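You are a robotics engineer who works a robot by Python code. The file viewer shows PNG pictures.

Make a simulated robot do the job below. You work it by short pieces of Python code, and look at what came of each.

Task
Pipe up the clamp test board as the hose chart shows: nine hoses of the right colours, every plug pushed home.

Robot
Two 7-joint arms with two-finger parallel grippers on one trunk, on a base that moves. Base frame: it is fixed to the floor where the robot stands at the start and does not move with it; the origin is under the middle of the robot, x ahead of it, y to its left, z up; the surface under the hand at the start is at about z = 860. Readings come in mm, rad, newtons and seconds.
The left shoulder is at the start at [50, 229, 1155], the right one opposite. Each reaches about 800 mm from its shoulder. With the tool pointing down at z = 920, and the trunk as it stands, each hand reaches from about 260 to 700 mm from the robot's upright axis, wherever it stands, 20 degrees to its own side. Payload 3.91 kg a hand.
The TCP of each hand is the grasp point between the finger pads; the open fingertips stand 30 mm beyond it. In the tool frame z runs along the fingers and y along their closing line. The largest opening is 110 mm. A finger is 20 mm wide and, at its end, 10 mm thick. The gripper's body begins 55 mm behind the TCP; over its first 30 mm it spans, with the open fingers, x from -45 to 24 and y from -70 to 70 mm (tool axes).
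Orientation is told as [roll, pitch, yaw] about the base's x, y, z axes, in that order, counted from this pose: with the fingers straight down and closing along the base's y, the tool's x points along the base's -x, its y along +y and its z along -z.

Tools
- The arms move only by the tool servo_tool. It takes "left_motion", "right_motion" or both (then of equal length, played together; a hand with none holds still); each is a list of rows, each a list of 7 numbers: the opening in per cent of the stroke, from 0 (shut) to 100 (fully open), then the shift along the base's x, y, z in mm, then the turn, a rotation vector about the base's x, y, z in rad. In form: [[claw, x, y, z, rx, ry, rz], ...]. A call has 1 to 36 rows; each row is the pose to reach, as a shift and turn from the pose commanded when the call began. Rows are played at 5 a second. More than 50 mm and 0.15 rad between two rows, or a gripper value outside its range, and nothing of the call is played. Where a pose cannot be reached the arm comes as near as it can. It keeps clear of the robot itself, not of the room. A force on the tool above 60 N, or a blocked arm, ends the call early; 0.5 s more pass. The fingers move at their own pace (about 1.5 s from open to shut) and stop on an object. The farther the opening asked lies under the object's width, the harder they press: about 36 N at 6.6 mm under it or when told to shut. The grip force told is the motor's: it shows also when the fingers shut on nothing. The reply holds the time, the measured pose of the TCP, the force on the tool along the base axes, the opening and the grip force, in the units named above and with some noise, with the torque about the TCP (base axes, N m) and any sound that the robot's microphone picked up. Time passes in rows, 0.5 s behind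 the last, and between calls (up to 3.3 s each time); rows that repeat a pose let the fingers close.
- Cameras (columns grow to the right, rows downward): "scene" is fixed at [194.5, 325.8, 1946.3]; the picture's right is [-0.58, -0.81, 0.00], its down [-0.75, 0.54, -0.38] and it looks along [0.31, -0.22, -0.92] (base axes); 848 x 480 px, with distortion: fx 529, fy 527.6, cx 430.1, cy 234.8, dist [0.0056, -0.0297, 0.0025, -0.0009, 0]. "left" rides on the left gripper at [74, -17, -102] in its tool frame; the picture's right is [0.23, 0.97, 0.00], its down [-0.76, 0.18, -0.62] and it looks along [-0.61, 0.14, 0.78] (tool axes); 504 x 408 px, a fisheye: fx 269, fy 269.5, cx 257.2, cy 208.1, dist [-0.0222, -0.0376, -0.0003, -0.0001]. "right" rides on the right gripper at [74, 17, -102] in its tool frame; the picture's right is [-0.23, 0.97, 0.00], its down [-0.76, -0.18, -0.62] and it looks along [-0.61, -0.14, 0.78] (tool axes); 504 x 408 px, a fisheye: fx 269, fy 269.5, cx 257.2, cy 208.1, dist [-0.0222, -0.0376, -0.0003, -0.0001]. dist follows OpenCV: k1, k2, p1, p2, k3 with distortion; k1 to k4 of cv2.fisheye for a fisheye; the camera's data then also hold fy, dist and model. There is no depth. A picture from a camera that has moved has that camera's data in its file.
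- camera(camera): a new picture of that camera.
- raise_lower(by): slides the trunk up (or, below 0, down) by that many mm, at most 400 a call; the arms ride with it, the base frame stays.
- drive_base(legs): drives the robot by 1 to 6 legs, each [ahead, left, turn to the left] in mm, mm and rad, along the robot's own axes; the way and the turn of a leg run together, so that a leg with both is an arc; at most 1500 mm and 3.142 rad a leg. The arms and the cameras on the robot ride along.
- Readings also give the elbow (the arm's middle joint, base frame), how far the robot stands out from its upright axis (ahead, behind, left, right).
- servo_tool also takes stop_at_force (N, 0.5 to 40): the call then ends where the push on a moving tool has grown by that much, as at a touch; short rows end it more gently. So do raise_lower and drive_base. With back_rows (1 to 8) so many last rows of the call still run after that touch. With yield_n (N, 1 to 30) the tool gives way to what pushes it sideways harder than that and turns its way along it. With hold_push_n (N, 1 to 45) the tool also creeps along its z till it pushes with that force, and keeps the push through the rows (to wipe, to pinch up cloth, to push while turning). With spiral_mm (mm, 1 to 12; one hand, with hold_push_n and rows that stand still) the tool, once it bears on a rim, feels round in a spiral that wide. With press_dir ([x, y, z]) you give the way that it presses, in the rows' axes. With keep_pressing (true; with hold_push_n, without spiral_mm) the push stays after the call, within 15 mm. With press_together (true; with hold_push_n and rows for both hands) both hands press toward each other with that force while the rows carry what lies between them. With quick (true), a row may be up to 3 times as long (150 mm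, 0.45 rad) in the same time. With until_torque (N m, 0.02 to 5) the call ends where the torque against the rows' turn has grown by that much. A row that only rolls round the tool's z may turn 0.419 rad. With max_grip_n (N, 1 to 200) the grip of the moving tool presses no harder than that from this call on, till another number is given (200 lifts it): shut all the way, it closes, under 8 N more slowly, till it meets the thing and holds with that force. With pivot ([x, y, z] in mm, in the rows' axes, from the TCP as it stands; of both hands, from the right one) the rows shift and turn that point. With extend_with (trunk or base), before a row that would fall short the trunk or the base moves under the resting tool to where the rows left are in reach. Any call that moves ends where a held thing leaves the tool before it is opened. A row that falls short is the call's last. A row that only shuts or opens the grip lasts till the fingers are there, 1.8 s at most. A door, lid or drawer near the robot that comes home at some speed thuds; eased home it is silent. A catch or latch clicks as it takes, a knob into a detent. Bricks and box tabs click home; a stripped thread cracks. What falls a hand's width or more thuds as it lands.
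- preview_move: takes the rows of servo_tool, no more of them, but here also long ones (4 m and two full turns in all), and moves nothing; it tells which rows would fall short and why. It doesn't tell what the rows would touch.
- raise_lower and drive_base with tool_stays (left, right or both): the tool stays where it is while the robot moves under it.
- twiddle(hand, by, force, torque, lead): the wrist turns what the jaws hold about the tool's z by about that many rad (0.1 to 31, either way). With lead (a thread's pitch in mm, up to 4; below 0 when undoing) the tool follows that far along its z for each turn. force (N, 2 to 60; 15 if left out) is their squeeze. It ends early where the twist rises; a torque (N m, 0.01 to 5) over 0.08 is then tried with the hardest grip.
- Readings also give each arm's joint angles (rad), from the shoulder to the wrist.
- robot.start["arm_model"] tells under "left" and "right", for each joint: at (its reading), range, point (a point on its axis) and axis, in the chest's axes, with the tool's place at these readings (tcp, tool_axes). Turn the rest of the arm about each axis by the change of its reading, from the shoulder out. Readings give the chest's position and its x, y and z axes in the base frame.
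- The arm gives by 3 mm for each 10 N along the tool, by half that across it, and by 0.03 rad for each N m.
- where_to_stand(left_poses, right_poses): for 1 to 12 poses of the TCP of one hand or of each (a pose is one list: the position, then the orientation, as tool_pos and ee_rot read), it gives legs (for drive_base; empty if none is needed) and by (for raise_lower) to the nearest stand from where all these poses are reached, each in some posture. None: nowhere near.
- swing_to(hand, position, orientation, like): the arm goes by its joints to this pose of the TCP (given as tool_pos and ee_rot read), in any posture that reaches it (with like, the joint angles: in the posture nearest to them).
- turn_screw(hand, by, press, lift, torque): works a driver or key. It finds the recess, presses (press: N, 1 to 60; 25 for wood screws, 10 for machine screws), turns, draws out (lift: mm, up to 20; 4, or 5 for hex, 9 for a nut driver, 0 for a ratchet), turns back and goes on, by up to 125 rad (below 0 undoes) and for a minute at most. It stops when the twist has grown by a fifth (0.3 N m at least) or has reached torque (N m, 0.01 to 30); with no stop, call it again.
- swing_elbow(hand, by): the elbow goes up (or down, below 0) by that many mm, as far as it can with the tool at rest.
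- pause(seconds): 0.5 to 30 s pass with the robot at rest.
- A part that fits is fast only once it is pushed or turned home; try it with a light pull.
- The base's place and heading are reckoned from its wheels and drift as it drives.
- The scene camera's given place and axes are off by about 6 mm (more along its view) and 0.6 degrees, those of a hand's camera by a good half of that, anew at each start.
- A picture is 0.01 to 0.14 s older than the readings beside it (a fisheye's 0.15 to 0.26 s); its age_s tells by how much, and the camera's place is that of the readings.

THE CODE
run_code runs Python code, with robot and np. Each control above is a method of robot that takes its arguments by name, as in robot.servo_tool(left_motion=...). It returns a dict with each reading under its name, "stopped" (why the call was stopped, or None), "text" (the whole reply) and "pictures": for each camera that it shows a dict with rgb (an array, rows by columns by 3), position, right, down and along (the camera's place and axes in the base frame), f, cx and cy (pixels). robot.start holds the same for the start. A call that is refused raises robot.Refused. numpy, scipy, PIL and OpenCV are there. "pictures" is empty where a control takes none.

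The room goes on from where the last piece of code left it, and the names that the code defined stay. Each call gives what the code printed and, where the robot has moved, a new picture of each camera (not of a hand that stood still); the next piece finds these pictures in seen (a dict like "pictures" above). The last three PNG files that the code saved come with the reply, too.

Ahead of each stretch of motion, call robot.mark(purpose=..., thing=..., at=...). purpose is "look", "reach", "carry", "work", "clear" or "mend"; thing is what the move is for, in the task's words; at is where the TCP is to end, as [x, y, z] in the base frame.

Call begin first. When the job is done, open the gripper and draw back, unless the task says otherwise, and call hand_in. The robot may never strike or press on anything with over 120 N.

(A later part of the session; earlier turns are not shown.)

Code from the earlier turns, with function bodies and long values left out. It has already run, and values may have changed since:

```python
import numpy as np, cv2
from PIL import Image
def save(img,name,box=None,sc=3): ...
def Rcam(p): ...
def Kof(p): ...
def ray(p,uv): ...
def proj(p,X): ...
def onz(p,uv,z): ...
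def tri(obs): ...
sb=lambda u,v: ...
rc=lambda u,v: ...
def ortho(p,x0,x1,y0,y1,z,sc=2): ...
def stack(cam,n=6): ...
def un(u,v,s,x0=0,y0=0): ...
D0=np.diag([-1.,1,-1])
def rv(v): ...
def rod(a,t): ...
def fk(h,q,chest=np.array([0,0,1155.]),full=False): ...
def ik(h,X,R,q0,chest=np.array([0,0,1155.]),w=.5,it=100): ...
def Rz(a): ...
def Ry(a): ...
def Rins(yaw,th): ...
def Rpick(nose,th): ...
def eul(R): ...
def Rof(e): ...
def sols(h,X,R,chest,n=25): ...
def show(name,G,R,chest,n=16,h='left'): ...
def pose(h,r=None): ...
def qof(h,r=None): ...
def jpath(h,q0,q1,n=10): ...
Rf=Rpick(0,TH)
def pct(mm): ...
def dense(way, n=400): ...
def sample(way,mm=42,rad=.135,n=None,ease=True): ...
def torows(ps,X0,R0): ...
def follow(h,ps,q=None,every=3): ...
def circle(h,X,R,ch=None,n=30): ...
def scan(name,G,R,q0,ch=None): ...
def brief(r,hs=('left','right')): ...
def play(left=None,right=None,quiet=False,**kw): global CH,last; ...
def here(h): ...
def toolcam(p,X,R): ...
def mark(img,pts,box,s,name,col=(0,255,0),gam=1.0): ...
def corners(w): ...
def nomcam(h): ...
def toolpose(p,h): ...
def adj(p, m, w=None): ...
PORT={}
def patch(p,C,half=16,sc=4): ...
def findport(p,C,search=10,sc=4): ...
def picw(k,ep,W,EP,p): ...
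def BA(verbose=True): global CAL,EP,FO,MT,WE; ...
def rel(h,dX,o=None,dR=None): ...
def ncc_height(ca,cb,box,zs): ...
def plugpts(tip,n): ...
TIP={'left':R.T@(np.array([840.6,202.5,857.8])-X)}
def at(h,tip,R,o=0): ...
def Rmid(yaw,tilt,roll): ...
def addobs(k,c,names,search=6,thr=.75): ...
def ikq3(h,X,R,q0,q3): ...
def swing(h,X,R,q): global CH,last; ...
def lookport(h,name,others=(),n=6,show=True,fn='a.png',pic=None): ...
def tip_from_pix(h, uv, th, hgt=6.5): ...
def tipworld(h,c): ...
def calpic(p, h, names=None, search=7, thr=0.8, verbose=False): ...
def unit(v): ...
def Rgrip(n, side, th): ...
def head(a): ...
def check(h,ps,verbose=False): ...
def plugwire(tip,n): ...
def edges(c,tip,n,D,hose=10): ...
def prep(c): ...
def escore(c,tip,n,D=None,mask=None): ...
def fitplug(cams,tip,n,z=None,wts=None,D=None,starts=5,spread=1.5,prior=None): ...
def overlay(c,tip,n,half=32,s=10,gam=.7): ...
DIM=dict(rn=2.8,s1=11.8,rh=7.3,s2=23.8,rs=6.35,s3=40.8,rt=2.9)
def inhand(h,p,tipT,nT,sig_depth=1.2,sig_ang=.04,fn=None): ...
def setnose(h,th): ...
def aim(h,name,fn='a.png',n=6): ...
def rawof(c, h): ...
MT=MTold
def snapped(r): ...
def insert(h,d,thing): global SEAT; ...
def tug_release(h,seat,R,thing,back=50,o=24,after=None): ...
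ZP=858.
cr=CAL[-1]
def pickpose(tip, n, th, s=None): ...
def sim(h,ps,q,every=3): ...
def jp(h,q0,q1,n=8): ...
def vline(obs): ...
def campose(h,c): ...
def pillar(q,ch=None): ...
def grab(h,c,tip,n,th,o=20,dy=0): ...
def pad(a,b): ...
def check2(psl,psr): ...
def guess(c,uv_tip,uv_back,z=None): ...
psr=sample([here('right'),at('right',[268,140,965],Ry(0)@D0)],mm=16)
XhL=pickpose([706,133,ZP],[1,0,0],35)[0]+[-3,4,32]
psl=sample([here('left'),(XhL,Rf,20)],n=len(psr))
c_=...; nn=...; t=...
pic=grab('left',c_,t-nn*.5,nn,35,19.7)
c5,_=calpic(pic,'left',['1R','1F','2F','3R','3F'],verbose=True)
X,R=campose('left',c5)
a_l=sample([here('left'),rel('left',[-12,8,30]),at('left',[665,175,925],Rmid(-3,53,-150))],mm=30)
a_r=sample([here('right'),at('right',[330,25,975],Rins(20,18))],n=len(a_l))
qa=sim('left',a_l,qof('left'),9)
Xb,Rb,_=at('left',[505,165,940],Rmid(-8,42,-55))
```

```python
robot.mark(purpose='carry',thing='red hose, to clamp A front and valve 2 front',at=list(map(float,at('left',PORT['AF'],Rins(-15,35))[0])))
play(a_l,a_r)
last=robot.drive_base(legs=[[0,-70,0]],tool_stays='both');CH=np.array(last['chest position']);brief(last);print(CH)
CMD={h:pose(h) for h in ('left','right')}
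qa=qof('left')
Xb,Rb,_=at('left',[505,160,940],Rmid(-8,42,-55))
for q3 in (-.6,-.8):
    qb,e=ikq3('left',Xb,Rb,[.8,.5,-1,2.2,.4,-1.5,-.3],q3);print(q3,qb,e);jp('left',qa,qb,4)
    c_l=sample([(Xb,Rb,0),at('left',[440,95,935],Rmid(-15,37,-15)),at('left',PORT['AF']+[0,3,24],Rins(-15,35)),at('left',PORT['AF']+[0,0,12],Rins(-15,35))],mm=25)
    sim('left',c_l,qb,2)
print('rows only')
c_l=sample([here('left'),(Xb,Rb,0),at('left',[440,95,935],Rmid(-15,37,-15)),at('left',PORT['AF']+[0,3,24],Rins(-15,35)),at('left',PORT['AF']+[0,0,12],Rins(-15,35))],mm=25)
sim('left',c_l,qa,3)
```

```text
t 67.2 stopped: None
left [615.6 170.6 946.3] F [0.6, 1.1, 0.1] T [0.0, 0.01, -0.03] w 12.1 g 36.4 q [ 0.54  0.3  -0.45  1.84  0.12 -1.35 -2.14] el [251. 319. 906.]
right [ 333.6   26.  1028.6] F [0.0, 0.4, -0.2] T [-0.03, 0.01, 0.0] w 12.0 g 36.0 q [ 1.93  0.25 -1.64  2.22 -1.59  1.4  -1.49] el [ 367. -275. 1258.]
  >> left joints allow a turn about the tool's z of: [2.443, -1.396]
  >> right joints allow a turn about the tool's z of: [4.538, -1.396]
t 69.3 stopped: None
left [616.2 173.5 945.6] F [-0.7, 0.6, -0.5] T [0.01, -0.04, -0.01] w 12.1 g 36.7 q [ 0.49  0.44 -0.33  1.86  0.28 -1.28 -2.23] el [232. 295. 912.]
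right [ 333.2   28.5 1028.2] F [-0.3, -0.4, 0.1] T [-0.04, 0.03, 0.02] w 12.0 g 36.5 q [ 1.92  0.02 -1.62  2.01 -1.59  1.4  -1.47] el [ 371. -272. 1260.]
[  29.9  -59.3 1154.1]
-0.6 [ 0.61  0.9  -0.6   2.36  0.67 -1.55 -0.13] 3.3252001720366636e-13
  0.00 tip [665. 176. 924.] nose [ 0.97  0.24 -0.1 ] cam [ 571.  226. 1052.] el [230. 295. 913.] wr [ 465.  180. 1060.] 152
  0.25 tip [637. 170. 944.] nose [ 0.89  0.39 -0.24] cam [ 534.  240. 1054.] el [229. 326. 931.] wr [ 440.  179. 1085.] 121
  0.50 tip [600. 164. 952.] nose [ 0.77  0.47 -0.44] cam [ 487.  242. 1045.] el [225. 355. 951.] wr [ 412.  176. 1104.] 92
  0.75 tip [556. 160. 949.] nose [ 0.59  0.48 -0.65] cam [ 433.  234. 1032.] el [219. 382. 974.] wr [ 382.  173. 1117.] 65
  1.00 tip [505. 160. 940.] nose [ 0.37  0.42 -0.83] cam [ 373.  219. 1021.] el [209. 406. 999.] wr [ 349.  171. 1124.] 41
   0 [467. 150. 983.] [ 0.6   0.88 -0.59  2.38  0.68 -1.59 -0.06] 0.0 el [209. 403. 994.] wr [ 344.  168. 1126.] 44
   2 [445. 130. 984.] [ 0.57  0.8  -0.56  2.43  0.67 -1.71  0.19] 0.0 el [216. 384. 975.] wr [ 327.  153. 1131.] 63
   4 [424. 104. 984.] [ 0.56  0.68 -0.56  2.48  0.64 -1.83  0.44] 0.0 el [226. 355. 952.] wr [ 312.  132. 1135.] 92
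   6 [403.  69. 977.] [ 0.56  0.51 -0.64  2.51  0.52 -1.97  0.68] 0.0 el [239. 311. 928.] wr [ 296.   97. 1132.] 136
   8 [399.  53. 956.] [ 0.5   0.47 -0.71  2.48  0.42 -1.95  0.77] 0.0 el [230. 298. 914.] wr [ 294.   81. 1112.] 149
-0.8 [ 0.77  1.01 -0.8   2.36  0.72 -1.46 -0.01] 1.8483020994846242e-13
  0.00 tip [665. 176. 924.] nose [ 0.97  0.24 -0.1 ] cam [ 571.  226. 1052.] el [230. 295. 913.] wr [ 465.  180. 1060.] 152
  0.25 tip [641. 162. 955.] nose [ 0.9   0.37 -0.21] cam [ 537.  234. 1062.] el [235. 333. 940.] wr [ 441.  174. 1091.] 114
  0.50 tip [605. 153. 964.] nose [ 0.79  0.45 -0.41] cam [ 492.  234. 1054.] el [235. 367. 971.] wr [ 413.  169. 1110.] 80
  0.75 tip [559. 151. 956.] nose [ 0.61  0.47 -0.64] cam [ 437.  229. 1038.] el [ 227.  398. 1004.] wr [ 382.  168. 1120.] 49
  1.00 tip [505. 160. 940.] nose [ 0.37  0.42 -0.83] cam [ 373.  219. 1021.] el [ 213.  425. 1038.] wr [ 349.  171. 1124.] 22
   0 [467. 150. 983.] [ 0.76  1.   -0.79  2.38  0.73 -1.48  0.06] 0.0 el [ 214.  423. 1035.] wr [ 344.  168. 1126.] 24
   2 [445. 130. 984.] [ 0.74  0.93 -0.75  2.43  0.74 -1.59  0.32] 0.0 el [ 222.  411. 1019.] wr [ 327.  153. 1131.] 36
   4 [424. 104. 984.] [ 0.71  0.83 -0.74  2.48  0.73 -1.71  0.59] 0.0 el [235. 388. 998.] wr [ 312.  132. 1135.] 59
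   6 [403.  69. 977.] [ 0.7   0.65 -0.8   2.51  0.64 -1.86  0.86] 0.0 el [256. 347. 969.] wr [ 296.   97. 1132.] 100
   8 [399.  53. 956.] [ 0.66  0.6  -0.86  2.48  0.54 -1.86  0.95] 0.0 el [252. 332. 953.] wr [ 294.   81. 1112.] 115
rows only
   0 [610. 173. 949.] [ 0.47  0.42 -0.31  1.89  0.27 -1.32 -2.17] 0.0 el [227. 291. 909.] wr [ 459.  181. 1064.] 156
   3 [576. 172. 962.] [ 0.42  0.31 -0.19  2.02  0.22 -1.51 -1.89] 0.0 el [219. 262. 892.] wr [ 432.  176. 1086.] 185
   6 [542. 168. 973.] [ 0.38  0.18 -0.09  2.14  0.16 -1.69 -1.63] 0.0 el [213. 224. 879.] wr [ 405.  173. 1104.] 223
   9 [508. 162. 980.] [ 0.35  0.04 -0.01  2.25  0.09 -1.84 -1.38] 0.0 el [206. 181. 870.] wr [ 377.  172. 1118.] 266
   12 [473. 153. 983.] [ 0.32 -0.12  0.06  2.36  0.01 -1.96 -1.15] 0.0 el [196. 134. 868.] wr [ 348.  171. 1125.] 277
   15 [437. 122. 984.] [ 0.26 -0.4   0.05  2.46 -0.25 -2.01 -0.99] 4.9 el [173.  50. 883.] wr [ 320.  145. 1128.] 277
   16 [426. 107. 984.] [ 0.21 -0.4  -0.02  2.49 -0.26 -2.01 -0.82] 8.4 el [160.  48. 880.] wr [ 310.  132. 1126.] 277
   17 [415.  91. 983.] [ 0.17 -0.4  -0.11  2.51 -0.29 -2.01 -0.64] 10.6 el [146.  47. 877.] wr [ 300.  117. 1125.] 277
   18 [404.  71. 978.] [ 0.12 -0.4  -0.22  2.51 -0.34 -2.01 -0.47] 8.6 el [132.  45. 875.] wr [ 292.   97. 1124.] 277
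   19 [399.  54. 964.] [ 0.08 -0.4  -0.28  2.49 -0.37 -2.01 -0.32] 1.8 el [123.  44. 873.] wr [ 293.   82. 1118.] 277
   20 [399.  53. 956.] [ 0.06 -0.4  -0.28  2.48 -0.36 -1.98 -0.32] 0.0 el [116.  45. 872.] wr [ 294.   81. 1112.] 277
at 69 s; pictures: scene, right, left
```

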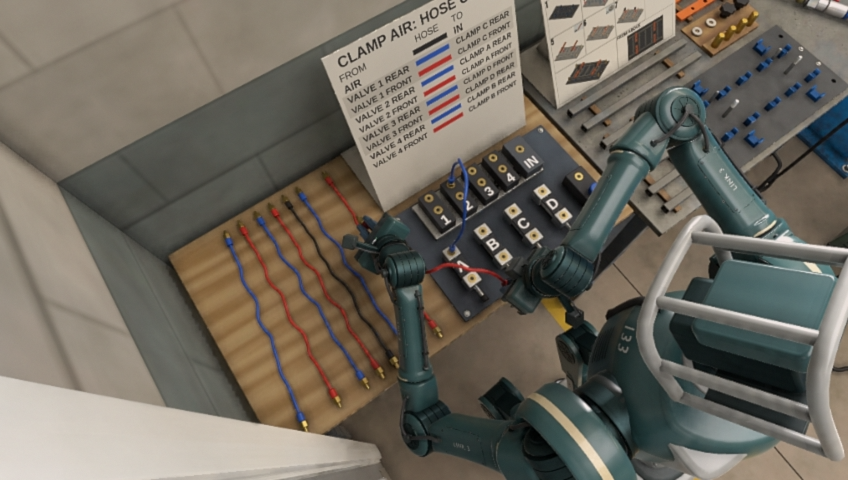

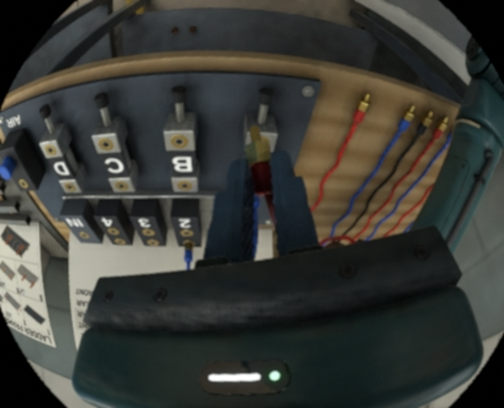

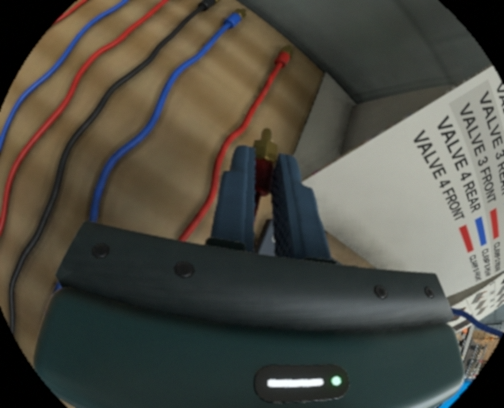

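```python
Xb,Rb,_=at('left',[470,140,935],Rmid(-8,42,-45))
qb,e=ikq3('left',Xb,Rb,[.5,.6,-.4,2.3,.4,-1.7,-.3],-.42);print(qb,e);jp('left',qa,qb,4)
Xc,Rc,_=at('left',PORT['AF']+[0,0,13],Rins(-12,35))
for q3 in (-.9,-1.1):
    qc,e=ikq3('left',Xc,Rc,[.7,.6,-.9,2.45,.5,-1.8,1.],q3);print(qc,e);jp('left',qb,qc,4)
psr=sample([here('right'),at('right',[400,-95,985],Rins(45,34))],mm=30);check('right',psr)
```

```text
[ 0.41  0.67 -0.42  2.47  0.5  -1.77 -0.09] 2.9232179276440495e-13
  0.00 tip [665. 176. 924.] nose [ 0.97  0.24 -0.1 ] cam [ 571.  226. 1052.] el [230. 295. 913.] wr [ 465.  180. 1060.] 152
  0.25 tip [624. 167. 934.] nose [ 0.87  0.41 -0.28] cam [ 522.  237. 1044.] el [221. 311. 916.] wr [ 432.  173. 1080.] 136
  0.50 tip [577. 157. 937.] nose [ 0.71  0.49 -0.51] cam [ 463.  233. 1031.] el [213. 326. 921.] wr [ 396.  165. 1097.] 121
  0.75 tip [525. 147. 937.] nose [ 0.51  0.47 -0.72] cam [ 398.  216. 1019.] el [204. 341. 926.] wr [ 357.  158. 1110.] 106
  1.00 tip [470. 140. 935.] nose [ 0.3   0.37 -0.88] cam [ 332.  191. 1012.] el [196. 355. 933.] wr [ 315.  152. 1121.] 92
[ 0.69  0.59 -0.9   2.48  0.53 -1.89  1.03] 2.871020290411667e-13
  0.00 tip [470. 140. 935.] nose [ 0.3   0.37 -0.88] cam [ 332.  191. 1012.] el [196. 355. 933.] wr [ 315.  152. 1121.] 92
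  0.25 tip [458. 111. 928.] nose [ 0.21  0.27 -0.94] cam [ 319.  155. 1006.] el [212. 348. 937.] wr [ 312.  131. 1120.] 99
  0.50 tip [445.  86. 921.] nose [ 0.13  0.18 -0.98] cam [ 305.  121. 1002.] el [229. 342. 943.] wr [ 307.  111. 1118.] 105
  0.75 tip [431.  65. 914.] nose [ 0.05  0.09 -0.99] cam [ 291.   89. 1000.] el [244. 336. 949.] wr [ 300.   92. 1116.] 111
  1.00 tip [417.  48. 908.] nose [-0.  0. -1.] cam [279.  60. 998.] el [260. 329. 957.] wr [ 292.   74. 1113.] 118
[ 0.9   0.7  -1.1   2.48  0.63 -1.78  1.2 ] 5.242327861979651e-13
  0.00 tip [470. 140. 935.] nose [ 0.3   0.37 -0.88] cam [ 332.  191. 1012.] el [196. 355. 933.] wr [ 315.  152. 1121.] 92
  0.25 tip [460. 103. 933.] nose [ 0.23  0.26 -0.94] cam [ 320.  151. 1009.] el [221. 354. 948.] wr [ 312.  128. 1123.] 93
  0.50 tip [447.  75. 928.] nose [ 0.14  0.16 -0.98] cam [ 306.  115. 1006.] el [243. 354. 965.] wr [ 306.  106. 1122.] 93
  0.75 tip [432.  56. 919.] nose [ 0.07  0.08 -1.  ] cam [ 291.   85. 1003.] el [263. 354. 984.] wr [ 299.   88. 1119.] 93
  1.00 tip [417.  48. 908.] nose [-0.  0. -1.] cam [279.  60. 998.] el [ 280.  355. 1006.] wr [ 292.   74. 1113.] 92
right 6 rows; err 0.0 pillar 1000000000 elbow z min 1225 end q [ 1.87  0.71 -1.71  2.38 -1.86  1.09 -2.14] el [ 317. -476. 1225.] | every row is in reach
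at 69 s; pictures: scene
```

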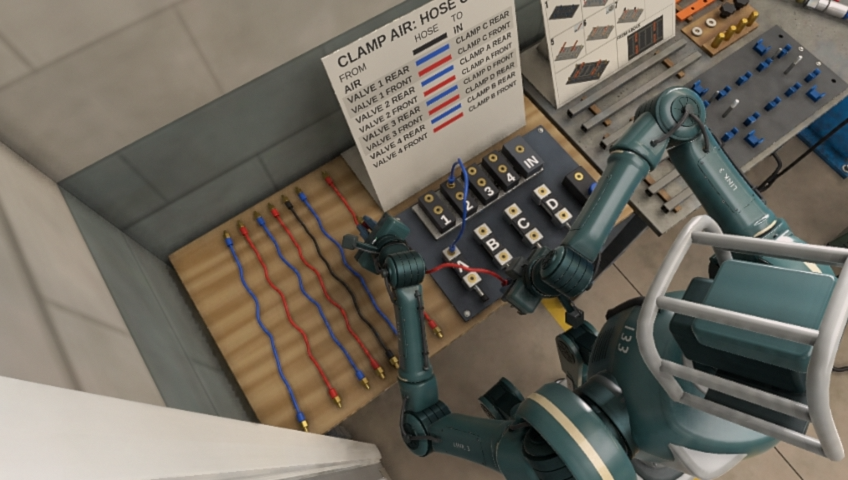

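```python
Xb,Rb,_=at('left',[480,150,935],Rmid(-8,44,-50))
psl=sample([here('left'),(Xb,Rb,0)]);psr=sample([here('right'),at('right',[350,-30,980],Rins(30,25)),at('right',[410,-105,985],Rins(45,35))],n=len(psl))
ok=check2(psl,psr);qb=sim('left',psl,qof('left'),5)
qc,e=ikq3('left',Xc,Rc,[.7,.6,-.9,2.45,.5,-1.8,1.],-.95);jp('left',qb,qc,6)
```

```text
14 every row is in reach
   0 [608. 172. 947.] [ 0.47  0.42 -0.31  1.89  0.27 -1.32 -2.17] 0.0 el [225. 291. 908.] wr [ 458.  180. 1063.] 156
   5 [544. 161. 960.] [ 0.34  0.21 -0.14  2.13  0.14 -1.59 -1.7 ] 0.0 el [199. 231. 874.] wr [ 402.  167. 1086.] 216
   10 [479. 150. 972.] [ 0.25 -0.05 -0.01  2.36  0.02 -1.82 -1.29] 0.0 el [175. 154. 859.] wr [ 346.  162. 1107.] 277
   13 [449. 144. 978.] [ 0.22 -0.18  0.04  2.46 -0.04 -1.91 -1.12] 0.0 el [165. 115. 860.] wr [ 318.  163. 1114.] 277
  0.00 tip [480. 150. 935.] nose [ 0.36  0.39 -0.85] cam [ 342.  205. 1009.] el [165. 115. 860.] wr [ 318.  163. 1114.] 277
  0.17 tip [494. 109. 973.] nose [ 0.42  0.29 -0.86] cam [ 349.  167. 1029.] el [192. 153. 865.] wr [ 318.  138. 1137.] 277
  0.33 tip [492.  69. 992.] nose [ 0.42  0.19 -0.89] cam [ 345.  131. 1039.] el [216. 191. 876.] wr [ 313.  114. 1149.] 256
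  0.50 tip [479.  39. 991.] nose [ 0.37  0.11 -0.92] cam [ 332.   99. 1038.] el [237. 229. 892.] wr [ 307.   94. 1152.] 218
  0.67 tip [461.  23. 973.] nose [ 0.27  0.06 -0.96] cam [ 314.   77. 1029.] el [252. 267. 914.] wr [ 300.   79. 1145.] 180
  0.83 tip [440.  26. 943.] nose [ 0.14  0.02 -0.99] cam [ 295.   64. 1015.] el [262. 303. 941.] wr [ 295.   72. 1131.] 144
  1.00 tip [417.  48. 908.] nose [-0.  0. -1.] cam [279.  60. 998.] el [266. 337. 970.] wr [ 292.   74. 1113.] 110
at 69 s; pictures: scene
```

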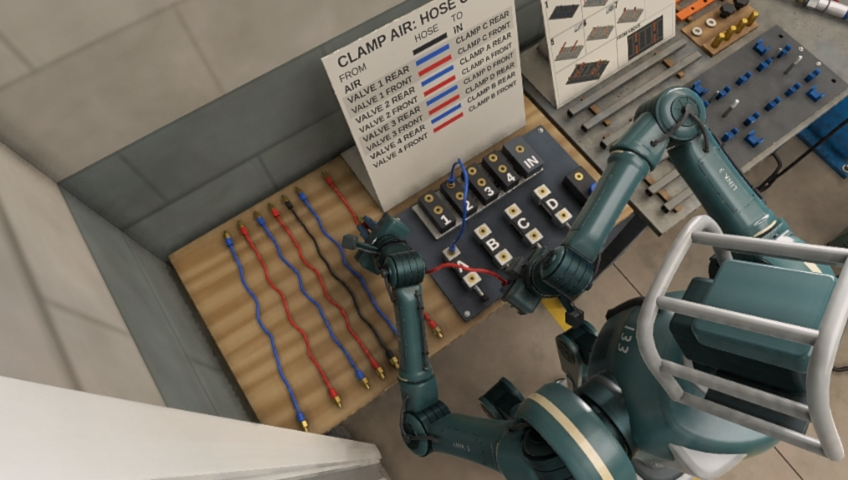

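```python
psr=sample([here('right'),at('right',[352,-45,980],Rins(35,26))],mm=30)
if check('right',psr):
    play(right=psr)
    Xb,Rb,_=at('left',[470,140,935],Rmid(-8,42,-45))
    qb,e=ikq3('left',Xb,Rb,[.5,.6,-.4,2.3,.4,-1.7,-.3],-.42)
    swing('left',Xb,Rb,qb)
    psl=sample([here('left'),at('left',[436,88,930],Rmid(-14,37,-15)),at('left',PORT['AF']+[0,3,24],Rins(-15,35)),at('left',PORT['AF']+[0,0,12],Rins(-15,35))],mm=22)
    psr=sample([here('right'),at('right',[490,-125,985],Rins(55,46))],n=len(psl))
    check2(psl,psr);sim('left',psl,qof('left'),2);sim('right',psr,qof('right'),4)
```

```text
right 4 rows; err 0.0 pillar 1000000000 elbow z min 1252 end q [ 1.91  0.36 -1.66  2.31 -1.76  1.29 -1.74] el [ 360. -380. 1252.] | every row is in reach
t 70.4 stopped: None
right [ 350.1  -44.4 1030.7] F [-0.9, 0.9, -0.3] T [-0.04, 0.0, 0.04] w 12.0 g 35.7 q [ 1.91  0.36 -1.66  2.31 -1.77  1.29 -1.74] el [ 364. -377. 1252.]
  >> right joints allow a turn about the tool's z of: [4.887, -1.222]
t 74.0 stopped: stopped (left hand): the arm was blocked (forearm on something outside); the commanded pose is now the measured one
left [492.  122.3 988.7] F [0.5, -0.1, -1.0] T [0.0, 0.02, -0.01] w 12.1 g 35.7 q [ 0.73  0.74 -0.64  2.24  0.73 -1.69 -0.29] el [251. 364. 987.]
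  >> the left forearm leant on something, up to 81 N
  >> hardest press of base, trunk or arm so far: 80 N
  >> stops so far: 1
  >> stopped (left hand): the arm was blocked (forearm on something outside); the commanded pose is now the measured one
10 every row is in reach
   0 [483. 122. 989.] [ 0.71  0.73 -0.62  2.28  0.72 -1.71 -0.21] 0.0 el [248. 370. 983.] wr [ 371.  145. 1141.] 77
   2 [454. 115. 987.] [ 0.63  0.7  -0.57  2.38  0.69 -1.78  0.04] 0.0 el [238. 362. 965.] wr [ 343.  140. 1139.] 85
   4 [430. 103. 983.] [ 0.56  0.63 -0.55  2.45  0.62 -1.86  0.29] 0.0 el [232. 345. 944.] wr [ 319.  129. 1135.] 102
   6 [410.  84. 978.] [ 0.51  0.52 -0.57  2.5   0.52 -1.95  0.52] 0.0 el [229. 317. 922.] wr [ 301.  112. 1130.] 130
   8 [399.  54. 963.] [ 0.49  0.41 -0.66  2.49  0.4  -2.01  0.72] 0.0 el [230. 283. 904.] wr [ 294.   82. 1119.] 164
   9 [399.  53. 956.] [ 0.47  0.42 -0.67  2.48  0.38 -1.98  0.72] 0.0 el [225. 285. 903.] wr [ 294.   81. 1112.] 162
   0 [ 358.  -53. 1032.] [ 1.9   0.42 -1.66  2.32 -1.78  1.26 -1.79] 0.0 el [ 357. -394. 1246.] wr [ 288. -105. 1201.] 
   4 [ 416.  -95. 1032.] [ 1.83  0.72 -1.71  2.31 -1.9   1.03 -2.19] 0.0 el [ 320. -475. 1214.] wr [ 338. -177. 1186.] 
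   8 [ 473. -138. 1033.] [ 1.76  0.93 -1.73  2.18 -1.79  0.75 -2.71] 0.0 el [ 278. -524. 1187.] wr [ 394. -247. 1167.] 
   9 [ 478. -142. 1033.] [ 1.75  0.94 -1.73  2.17 -1.76  0.73 -2.76] 0.0 el [ 276. -527. 1185.] wr [ 400. -253. 1165.]
at 74 s; hardest press of base, trunk or arm so far: 80 N; pictures: scene, right, left
```

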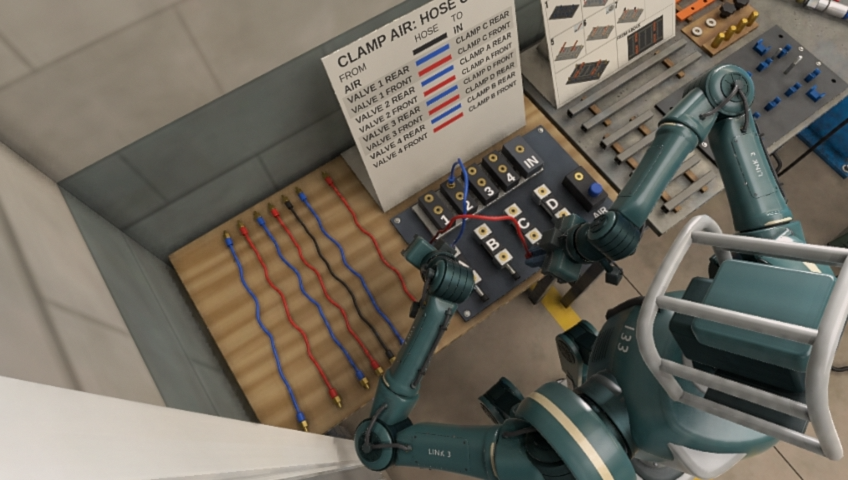

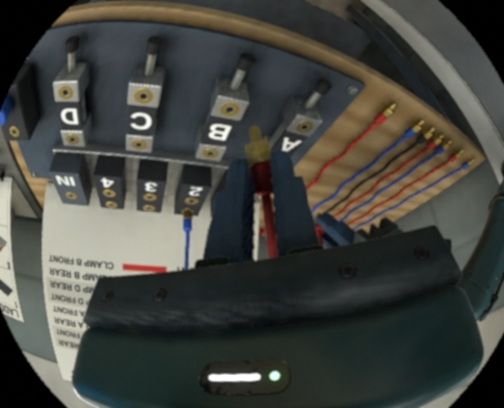

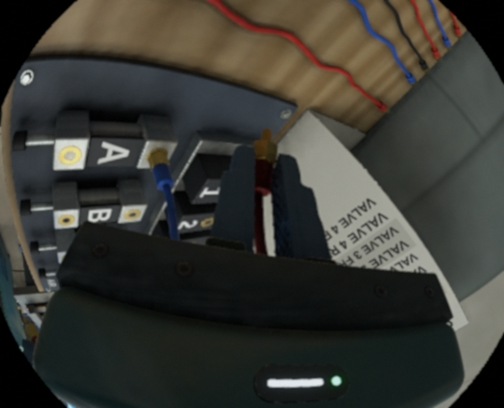

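```python
robot.mark(purpose='mend',thing='left elbow, away from the pillar',at=list(map(float,CMD['left'][0])))
last=robot.swing_elbow(hand='left',by=-55);CH=np.array(last['chest position']);brief(last);print(CH,last['robot x, y, heading'])
CMD['left']=pose('left')
Q={c:stack(c,5) for c in ('scene','right')}
save(Q['scene']['rgb'],'a.png',(250,340,480,480),5);save(Q['right']['rgb'],'b.png',(330,0,504,250),4)
```

```text
t 75.1 stopped: None
left [492.3 121.9 988.6] F [0.4, -0.3, -1.2] T [-0.03, 0.06, 0.02] w 12.1 g 35.5 q [ 0.58  0.53 -0.42  2.24  0.58 -1.84 -0.49] el [245. 321. 936.]
right [ 350.2  -45.7 1031.5] F [-0.5, 0.2, 0.2] T [0.0, -0.03, -0.04] w 12.0 g 35.7 q [ 1.91  0.36 -1.65  2.3  -1.76  1.29 -1.74] el [ 360. -378. 1251.]
  >> hardest press of base, trunk or arm so far: 80 N
  >> stops so far: 1
[  30.8  -58.1 1152.2] [28.8, -56.2, -0.002]
at 75 s; hardest press of base, trunk or arm so far: 80 N; pictures: scene, a.png, b.png
```

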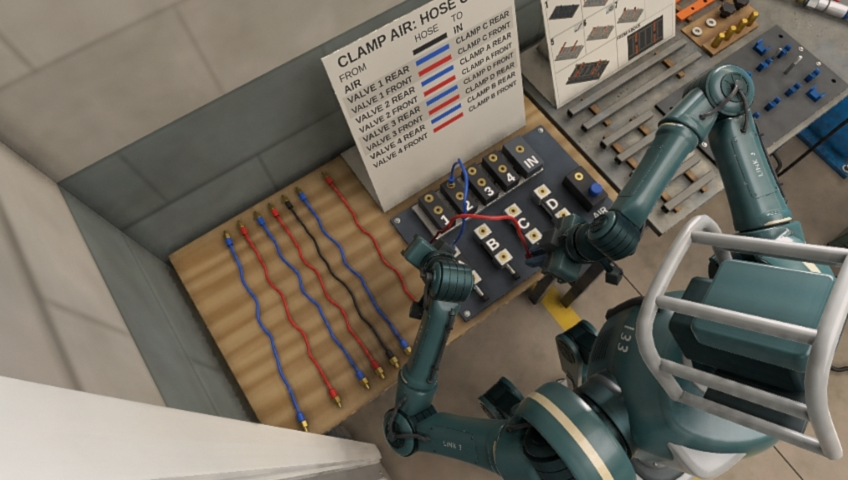

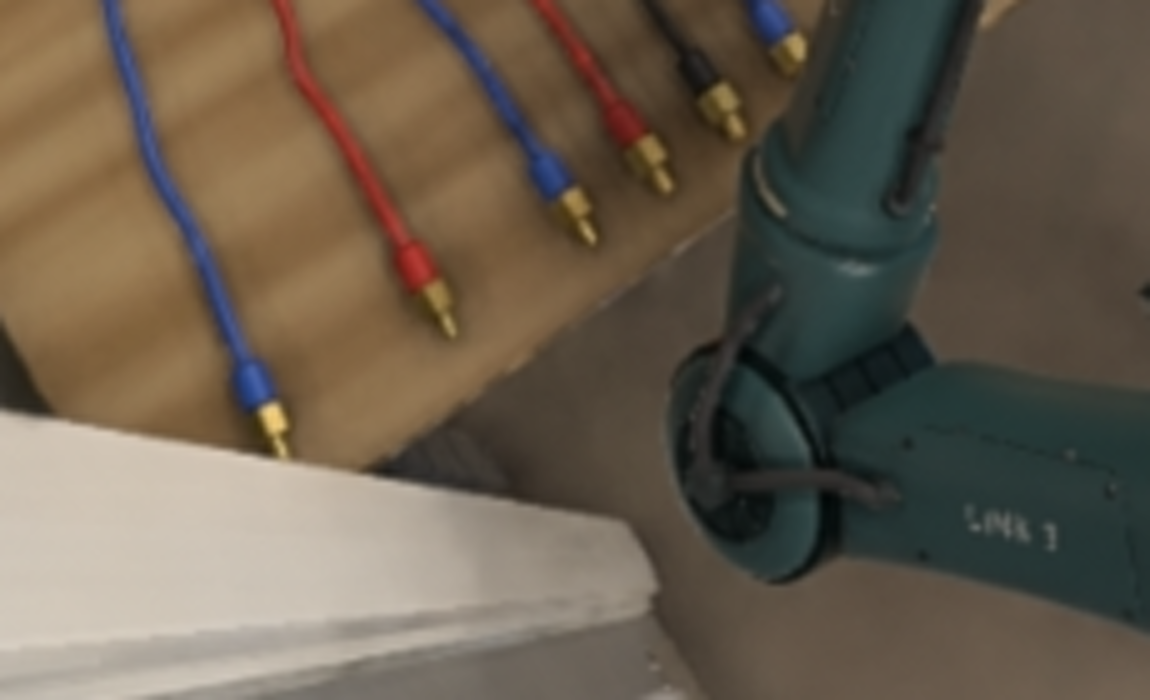

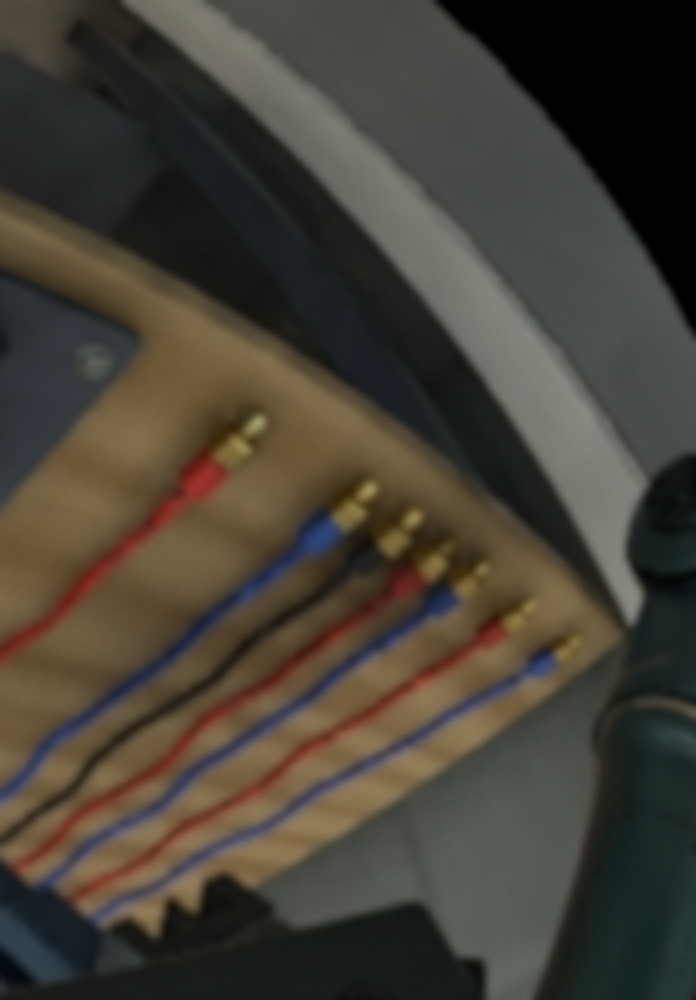

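```python
psl=sample([here('left'),at('left',[462,105,935],Rmid(-14,38,-25)),at('left',PORT['AF']+[2,8,26],Rins(-17,35)),at('left',PORT['AF']+[0,0,12],Rins(-17,35))],mm=22)
psr=sample([here('right'),at('right',[470,-115,980],Rins(45,45))],n=len(psl))
ok=check2(psl,psr);q=sim('left',psl,qof('left'),2)
sim('left',[at('left',PORT['AF']+[0,0,-20],Rins(-17,35))],q)
if ok:
    robot.mark(purpose='carry',thing='red hose, plug for clamp A front',at=list(map(float,psl[-1][0])))
    play(psl+[psl[-1]]*2,psr)
    d,p,c=aim('left','AF')
```

```text
10 every row is in reach
   0 [486. 122. 988.] [ 0.56  0.51 -0.41  2.27  0.57 -1.86 -0.43] 0.0 el [243. 316. 931.] wr [ 374.  145. 1140.] 131
   2 [463. 116. 987.] [ 0.49  0.45 -0.36  2.35  0.52 -1.92 -0.22] 0.0 el [230. 300. 912.] wr [ 351.  142. 1138.] 147
   4 [441. 106. 983.] [ 0.42  0.37 -0.34  2.43  0.43 -1.97 -0.02] 0.0 el [216. 277. 893.] wr [ 327.  134. 1133.] 170
   6 [416.  85. 979.] [ 0.45  0.41 -0.46  2.49  0.46 -2.01  0.37] 0.0 el [222. 287. 901.] wr [ 307.  115. 1132.] 160
   8 [400.  56. 962.] [ 0.45  0.4  -0.61  2.49  0.4  -2.    0.64] 0.0 el [223. 280. 898.] wr [ 296.   88. 1118.] 167
   9 [399.  53. 956.] [ 0.44  0.4  -0.63  2.49  0.38 -1.98  0.65] 0.0 el [219. 280. 896.] wr [ 295.   85. 1112.] 167
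   0 [399.  53. 924.] [ 0.35  0.45 -0.67  2.46  0.32 -1.85  0.64] 0.0 el [193. 295. 890.] wr [ 295.   85. 1080.] 152
t 77.6 stopped: None
left [399.6  51.6 955.8] F [0.1, -0.5, 0.3] T [0.02, 0.03, 0.02] w 12.1 g 36.3 q [ 0.63  0.6  -0.82  2.48  0.55 -1.85  0.89] el [250. 332. 947.]
right [ 458.2 -127.9 1026. ] F [1.0, -0.1, -0.4] T [-0.02, -0.01, -0.02] w 12.0 g 36.1 q [ 1.78  0.87 -1.77  2.29 -2.08  0.86 -2.27] el [ 292. -515. 1191.]
  >> left joints allow a turn about the tool's z of: [5.061, -2.443]
  >> right joints allow a turn about the tool's z of: [6.283, -1.396]
  >> hardest press of base, trunk or arm so far: 80 N
  >> stops so far: 1
cal ['AF', 'BR', 'BF', 'CR', 'CF', 'DF'] [ 0.7  -1.54  0.01 -0.42 -0.   -0.93] rms px 0.12
port-tip [ -0.82   2.4  -11.31] score 0.95 model [ -0.82   2.27 -11.31] nose [-0.004, 0.002, -1.0] cam-CMD [ 0.34 -0.68 -0.62]
at 78 s; hardest press of base, trunk or arm so far: 80 N; pictures: scene, right, left, a.png
```

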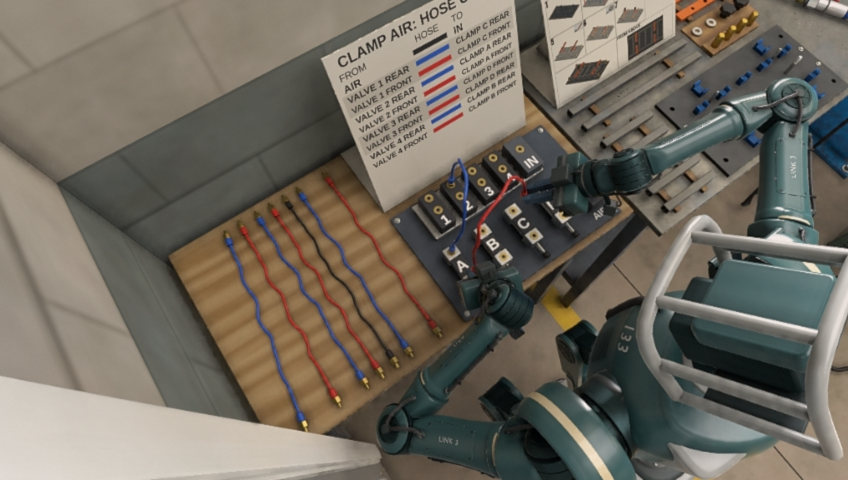

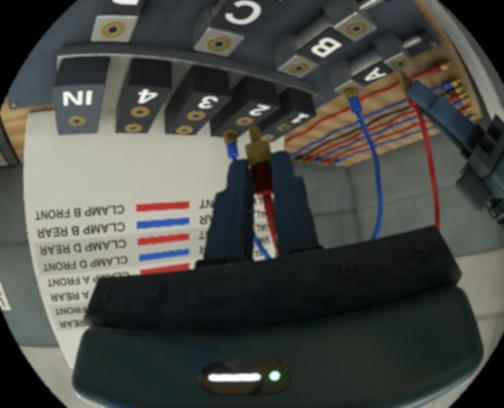

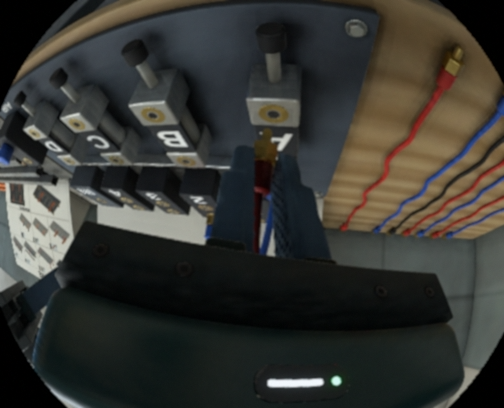

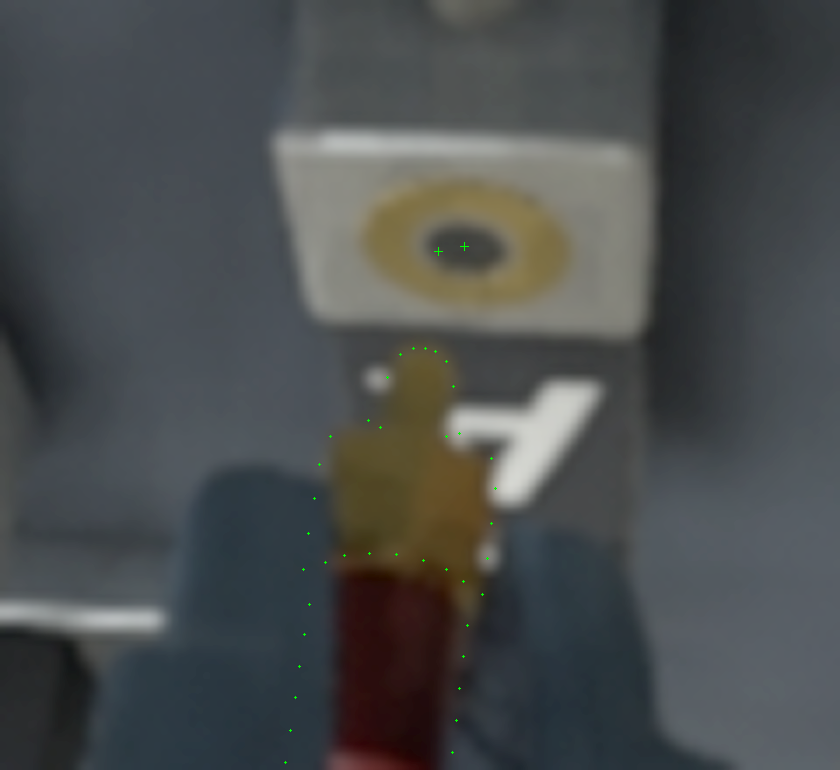

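```python
DIM.update(s1=11.7,s2=23.7,s3=40.4)
def insert(h,d,thing):
    global SEAT
    gap=-d[2];X,R,o=here(h);A=X+[d[0],d[1],0];z0=last[h+'_tool_pos'][2]
    robot.mark(purpose='work',thing=thing,at=list(map(float,A-[0,0,gap+12.5])))
    r=play(**{h:[(A-[0,0,z],R,0) for z in (gap*.35,gap*.7,gap,gap+3,gap+6,gap+8)]},stop_at_force=9)
    f=np.array(r[h+'_ft_force']);depth=z0-r[h+'_tool_pos'][2]-gap;print('depth %.1f'%depth)
    if depth<2.8 or r['stopped']: print('CHECK');return False
    A=A+np.clip(np.r_[f[:2],0]*.4,-1.2,1.2)*(np.abs(np.r_[f[:2],0])>1.2)
    r=play(**{h:[(A-[0,0,gap+z],R,0) for z in (12,16,20,23.5,23.5)]})
    depth=z0-r[h+'_tool_pos'][2]-gap;print('depth %.1f'%depth,'snap',snapped(r))
    f=np.array(r[h+'_ft_force']);SEAT=(A-[0,0,gap+depth]+np.r_[f[:2]*.15,0],R)
    return snapped(r)
ok=insert('left',d+[0,-.2,0],'red hose, plug into clamp A front')
save(stack('left',4)['rgb'],'a.png',(190,70,350,200),6)
```

```text
t 79.1 stopped: None
left [398.2  55.4 940.2] F [0.3, 2.2, 5.1] T [0.06, -0.13, 0.05] w 12.1 g 35.9 q [ 0.58  0.63 -0.84  2.48  0.5  -1.79  0.89] el [236. 341. 944.]
  >> left joints allow a turn about the tool's z of: [5.061, -2.269]
  >> hardest press of base, trunk or arm so far: 80 N
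  >> stops so far: 1
depth 4.3
t 80.2 stopped: None
left [398.1  56.3 931.8] F [-2.6, 1.3, 21.9] T [-0.1, -0.33, 0.04] w 12.2 g 35.9 q [ 0.55  0.65 -0.85  2.48  0.46 -1.74  0.88] el [224. 348. 940.]
  >> left joints allow a turn about the tool's z of: [5.061, -2.269]
  >> heard: snap
  >> hardest press of base, trunk or arm so far: 80 N
  >> stops so far: 1
depth 12.7 snap True
at 80 s; hardest press of base, trunk or arm so far: 80 N; pictures: scene, left, a.png
```

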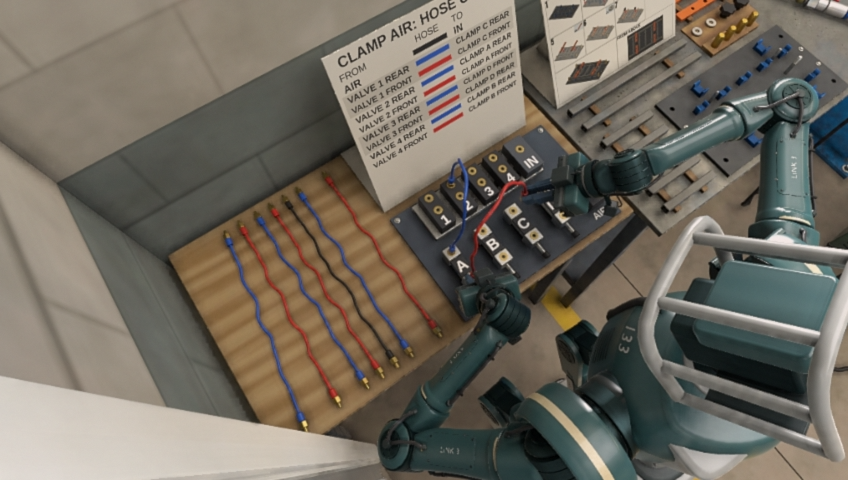

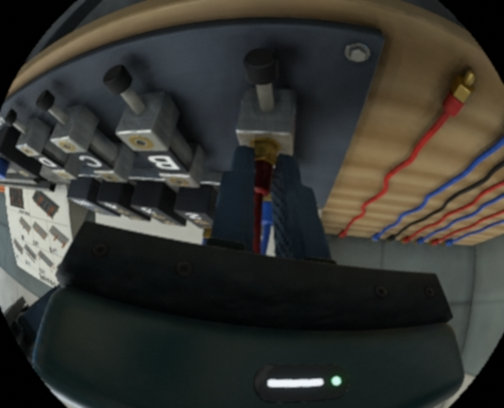

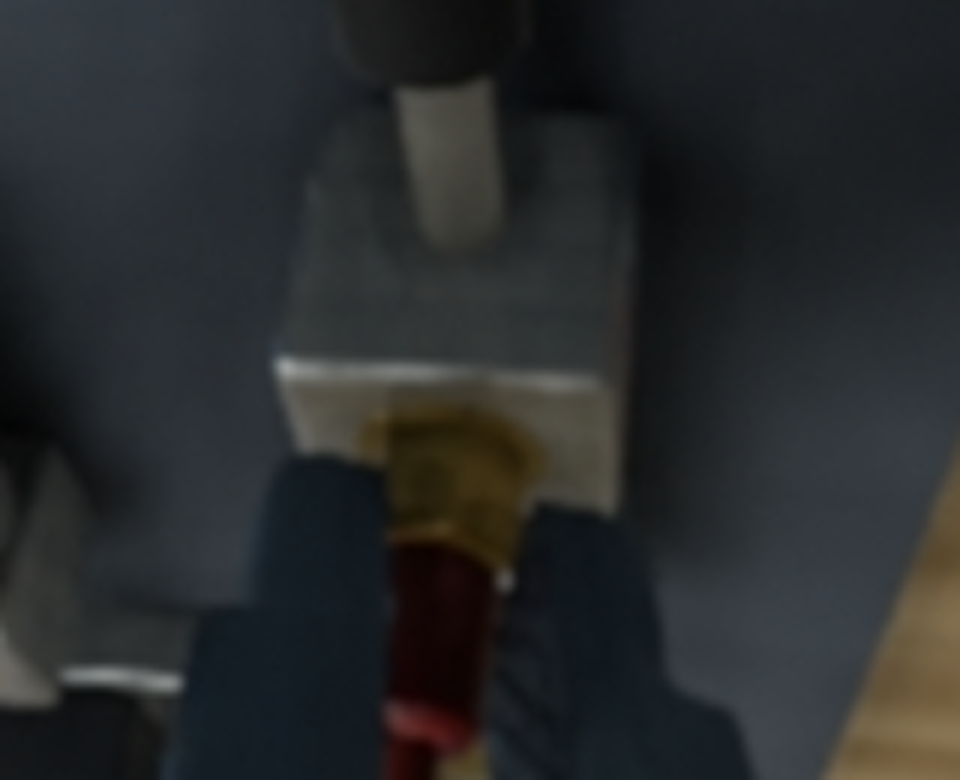

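```python
def tug(h):
    seat,R=SEAT
    r=play(**{h:[(seat+[0,0,z],R,0) for z in (-3,4,4,4)]})
    fz=r[h+'_ft_force'][2];print('pull %.1f N'%fz);return fz<-2.5
def drive(legs,**kw):
    global last,CH,CMD
    last=robot.drive_base(legs=legs,**kw);CH=np.array(last['chest position']);brief(last);print('chest',CH,last['robot x, y, heading'])
    CMD={h:pose(h) for h in ('left','right')}
if tug('left'):
    robot.mark(purpose='clear',thing='red hose at clamp A front',at=[380,60,985])
    play([(SEAT[0]+[0,0,1],SEAT[1],32)]*2)
    drive([[-45,-90,0]],tool_stays='both')
```

```text
t 81.3 stopped: None
left [397.8  56.3 932.2] F [1.0, -2.5, -9.0] T [0.0, 0.09, -0.01] w 12.2 g 35.3 q [ 0.57  0.63 -0.84  2.47  0.5  -1.78  0.88] el [231. 340. 944.]
  >> left joints allow a turn about the tool's z of: [5.061, -2.269]
  >> hardest press of base, trunk or arm so far: 80 N
  >> stops so far: 1
pull -9.0 N
t 82.3 stopped: None
left [397.3  56.7 932.1] F [-0.2, -0.5, -0.6] T [-0.03, -0.02, 0.04] w 32.1 g 0.1 q [ 0.56  0.64 -0.85  2.48  0.48 -1.77  0.89] el [233. 345. 944.]
  >> left joints allow a turn about the tool's z of: [5.061, -2.269]
  >> hardest press of base, trunk or arm so far: 80 N
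  >> stops so far: 1
t 85.0 stopped: None
left [400.2  58.  931.2] F [0.1, -0.3, 0.4] T [-0.02, 0.01, 0.0] w 32.1 g 0.1 q [ 0.48  0.95 -0.61  2.37  0.74 -1.46  0.71] el [143. 330. 995.]
right [ 459.2 -127.5 1025.2] F [-0.3, 1.2, 0.1] T [0.0, 0.01, -0.01] w 12.0 g 36.1 q [ 1.74  0.52 -1.72  2.01 -2.09  0.89 -2.19] el [ 312. -514. 1196.]
  >> hardest press of base, trunk or arm so far: 80 N
  >> stops so far: 1
chest [ -13.7 -147.3 1153.1] [-12.7, -145.3, -0.0]
at 85 s; hardest press of base, trunk or arm so far: 80 N; pictures: scene, right, left
```

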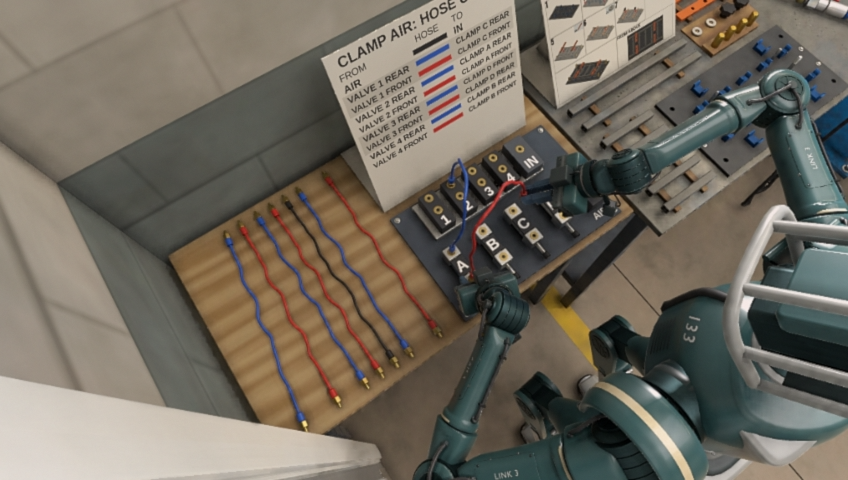

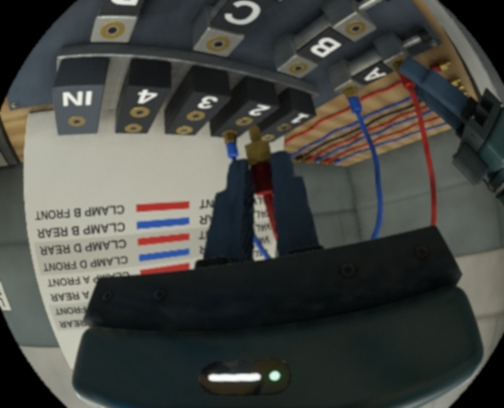

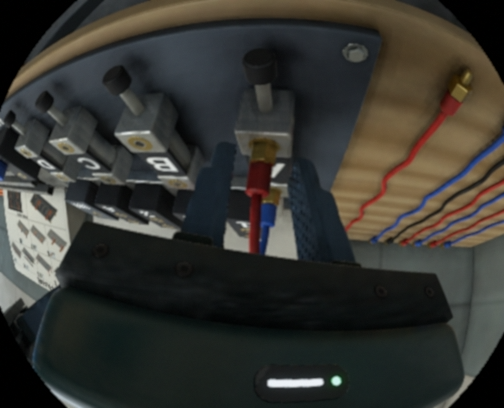

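```python
cP=CAL[4];d=ray(cP,(446,18));print('smudge on wall',cP['position']+d*(455-cP['position'][1])/d[1])
def wallview(c,y=450,sc=1):
    xs=np.arange(-200,500,1/sc);zs=np.arange(1400,600,-1/sc);X,Z=np.meshgrid(xs,zs)
    uv=proj(c,np.c_[X.ravel(),np.full(X.size,y),Z.ravel()]).reshape(*X.shape,2).astype(np.float32)
    return (255*(cv2.remap(c['rgb'],uv[...,0],uv[...,1],cv2.INTER_LINEAR)/255.)**.7).astype(np.uint8)
Image.fromarray(np.hstack([wallview(cr),wallview(adj(seen['scene'],MT['scene']))])).save('a.png')
X,R,_=here('left')
psl=sample([here('left'),(X-R[:,2]*45,R,30),(np.array([385,140,980.]),Rmid(-5,42,-25),24),(np.array([470,205,975.]),Rmid(0,48,-85),22),(np.array([600,200,965.]),Rmid(0,54,-160),22),(np.array([680,195,950.]),Rf,22)])
sim('left',psl,qof('left'),2)
Ri=Rins(55,50)
psr=sample([here('right'),at('right',PORT['2F']+[-30,-28,50],Ri),at('right',PORT['2F']+[-2,-2,24],Ri),at('right',PORT['2F']+[0,0,12],Ri)],mm=25);sim('right',psr,qof('right'),3);check2(psl,psr)
```

```text
smudge on wall [196.53 455.   947.01]
   0 [386.  60. 951.] [ 0.5   0.98 -0.58  2.43  0.79 -1.5   0.74] 0.0 el [ 138.  334. 1002.] wr [ 282.   91. 1106.] 113
   2 [380. 111. 978.] [ 0.43  1.24 -0.46  2.49  0.86 -1.36  0.61] 0.0 el [  97.  373. 1063.] wr [ 262.  129. 1126.] 74
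   4 [392. 154. 980.] [ 0.35  1.48 -0.46  2.45  0.82 -1.11  0.42] 0.0 el [  66.  390. 1123.] wr [ 263.  163. 1120.] 57
   6 [411. 179. 979.] [ 0.35  1.51 -0.48  2.37  0.82 -1.03  0.12] 0.0 el [  63.  391. 1132.] wr [ 280.  183. 1116.] 56
   8 [437. 196. 977.] [ 0.39  1.46 -0.5   2.28  0.81 -1.   -0.2 ] 0.0 el [  69.  389. 1119.] wr [ 301.  197. 1110.] 58
   10 [463. 204. 975.] [ 0.45  1.38 -0.54  2.19  0.78 -1.   -0.53] 0.0 el [  82.  384. 1099.] wr [ 323.  205. 1104.] 63
   12 [486. 205. 974.] [ 0.54  1.3  -0.6   2.12  0.74 -1.02 -0.82] 0.0 el [  99.  377. 1080.] wr [ 343.  203. 1099.] 70
   14 [507. 204. 973.] [ 0.61  1.24 -0.67  2.05  0.71 -1.02 -1.11] 0.0 el [ 115.  370. 1069.] wr [ 362.  201. 1095.] 77
   16 [530. 203. 971.] [ 0.69  1.18 -0.73  1.97  0.69 -1.   -1.38] 0.0 el [ 131.  363. 1062.] wr [ 382.  200. 1090.] 84
   18 [555. 202. 969.] [ 0.77  1.12 -0.8   1.88  0.67 -0.96 -1.67] 0.0 el [ 149.  355. 1057.] wr [ 405.  200. 1085.] 92
   20 [587. 201. 966.] [ 0.86  1.05 -0.88  1.75  0.67 -0.91 -1.96] 0.0 el [ 171.  343. 1054.] wr [ 434.  200. 1079.] 104
   22 [635. 198. 959.] [ 0.97  0.93 -0.97  1.54  0.69 -0.84 -2.29] 0.0 el [ 207.  321. 1051.] wr [ 480.  198. 1069.] 126
   24 [680. 195. 950.] [ 1.07  0.81 -1.04  1.3   0.72 -0.75 -2.55] 0.0 el [ 240.  293. 1052.] wr [ 524.  195. 1059.] 154
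   0 [ 471. -123. 1025.] [ 1.73  0.52 -1.73  1.96 -2.07  0.85 -2.25] 0.0 el [ 313. -512. 1193.] wr [ 376. -220. 1158.] 
   3 [ 528.  -96. 1011.] [ 1.66  0.43 -1.74  1.67 -1.9   0.63 -2.61] 0.0 el [ 326. -486. 1175.] wr [ 442. -212. 1135.] 
   6 [567. -63. 976.] [ 1.57  0.27 -1.74  1.41 -1.8   0.55 -2.81] 0.0 el [ 340. -441. 1149.] wr [ 483. -182. 1098.] 
   7 [567. -62. 969.] [ 1.56  0.27 -1.75  1.4  -1.81  0.54 -2.81] 0.0 el [ 340. -439. 1145.] wr [ 484. -181. 1091.] 
25 every row is in reach
at 85 s; hardest press of base, trunk or arm so far: 80 N; pictures: scene, a.png
```

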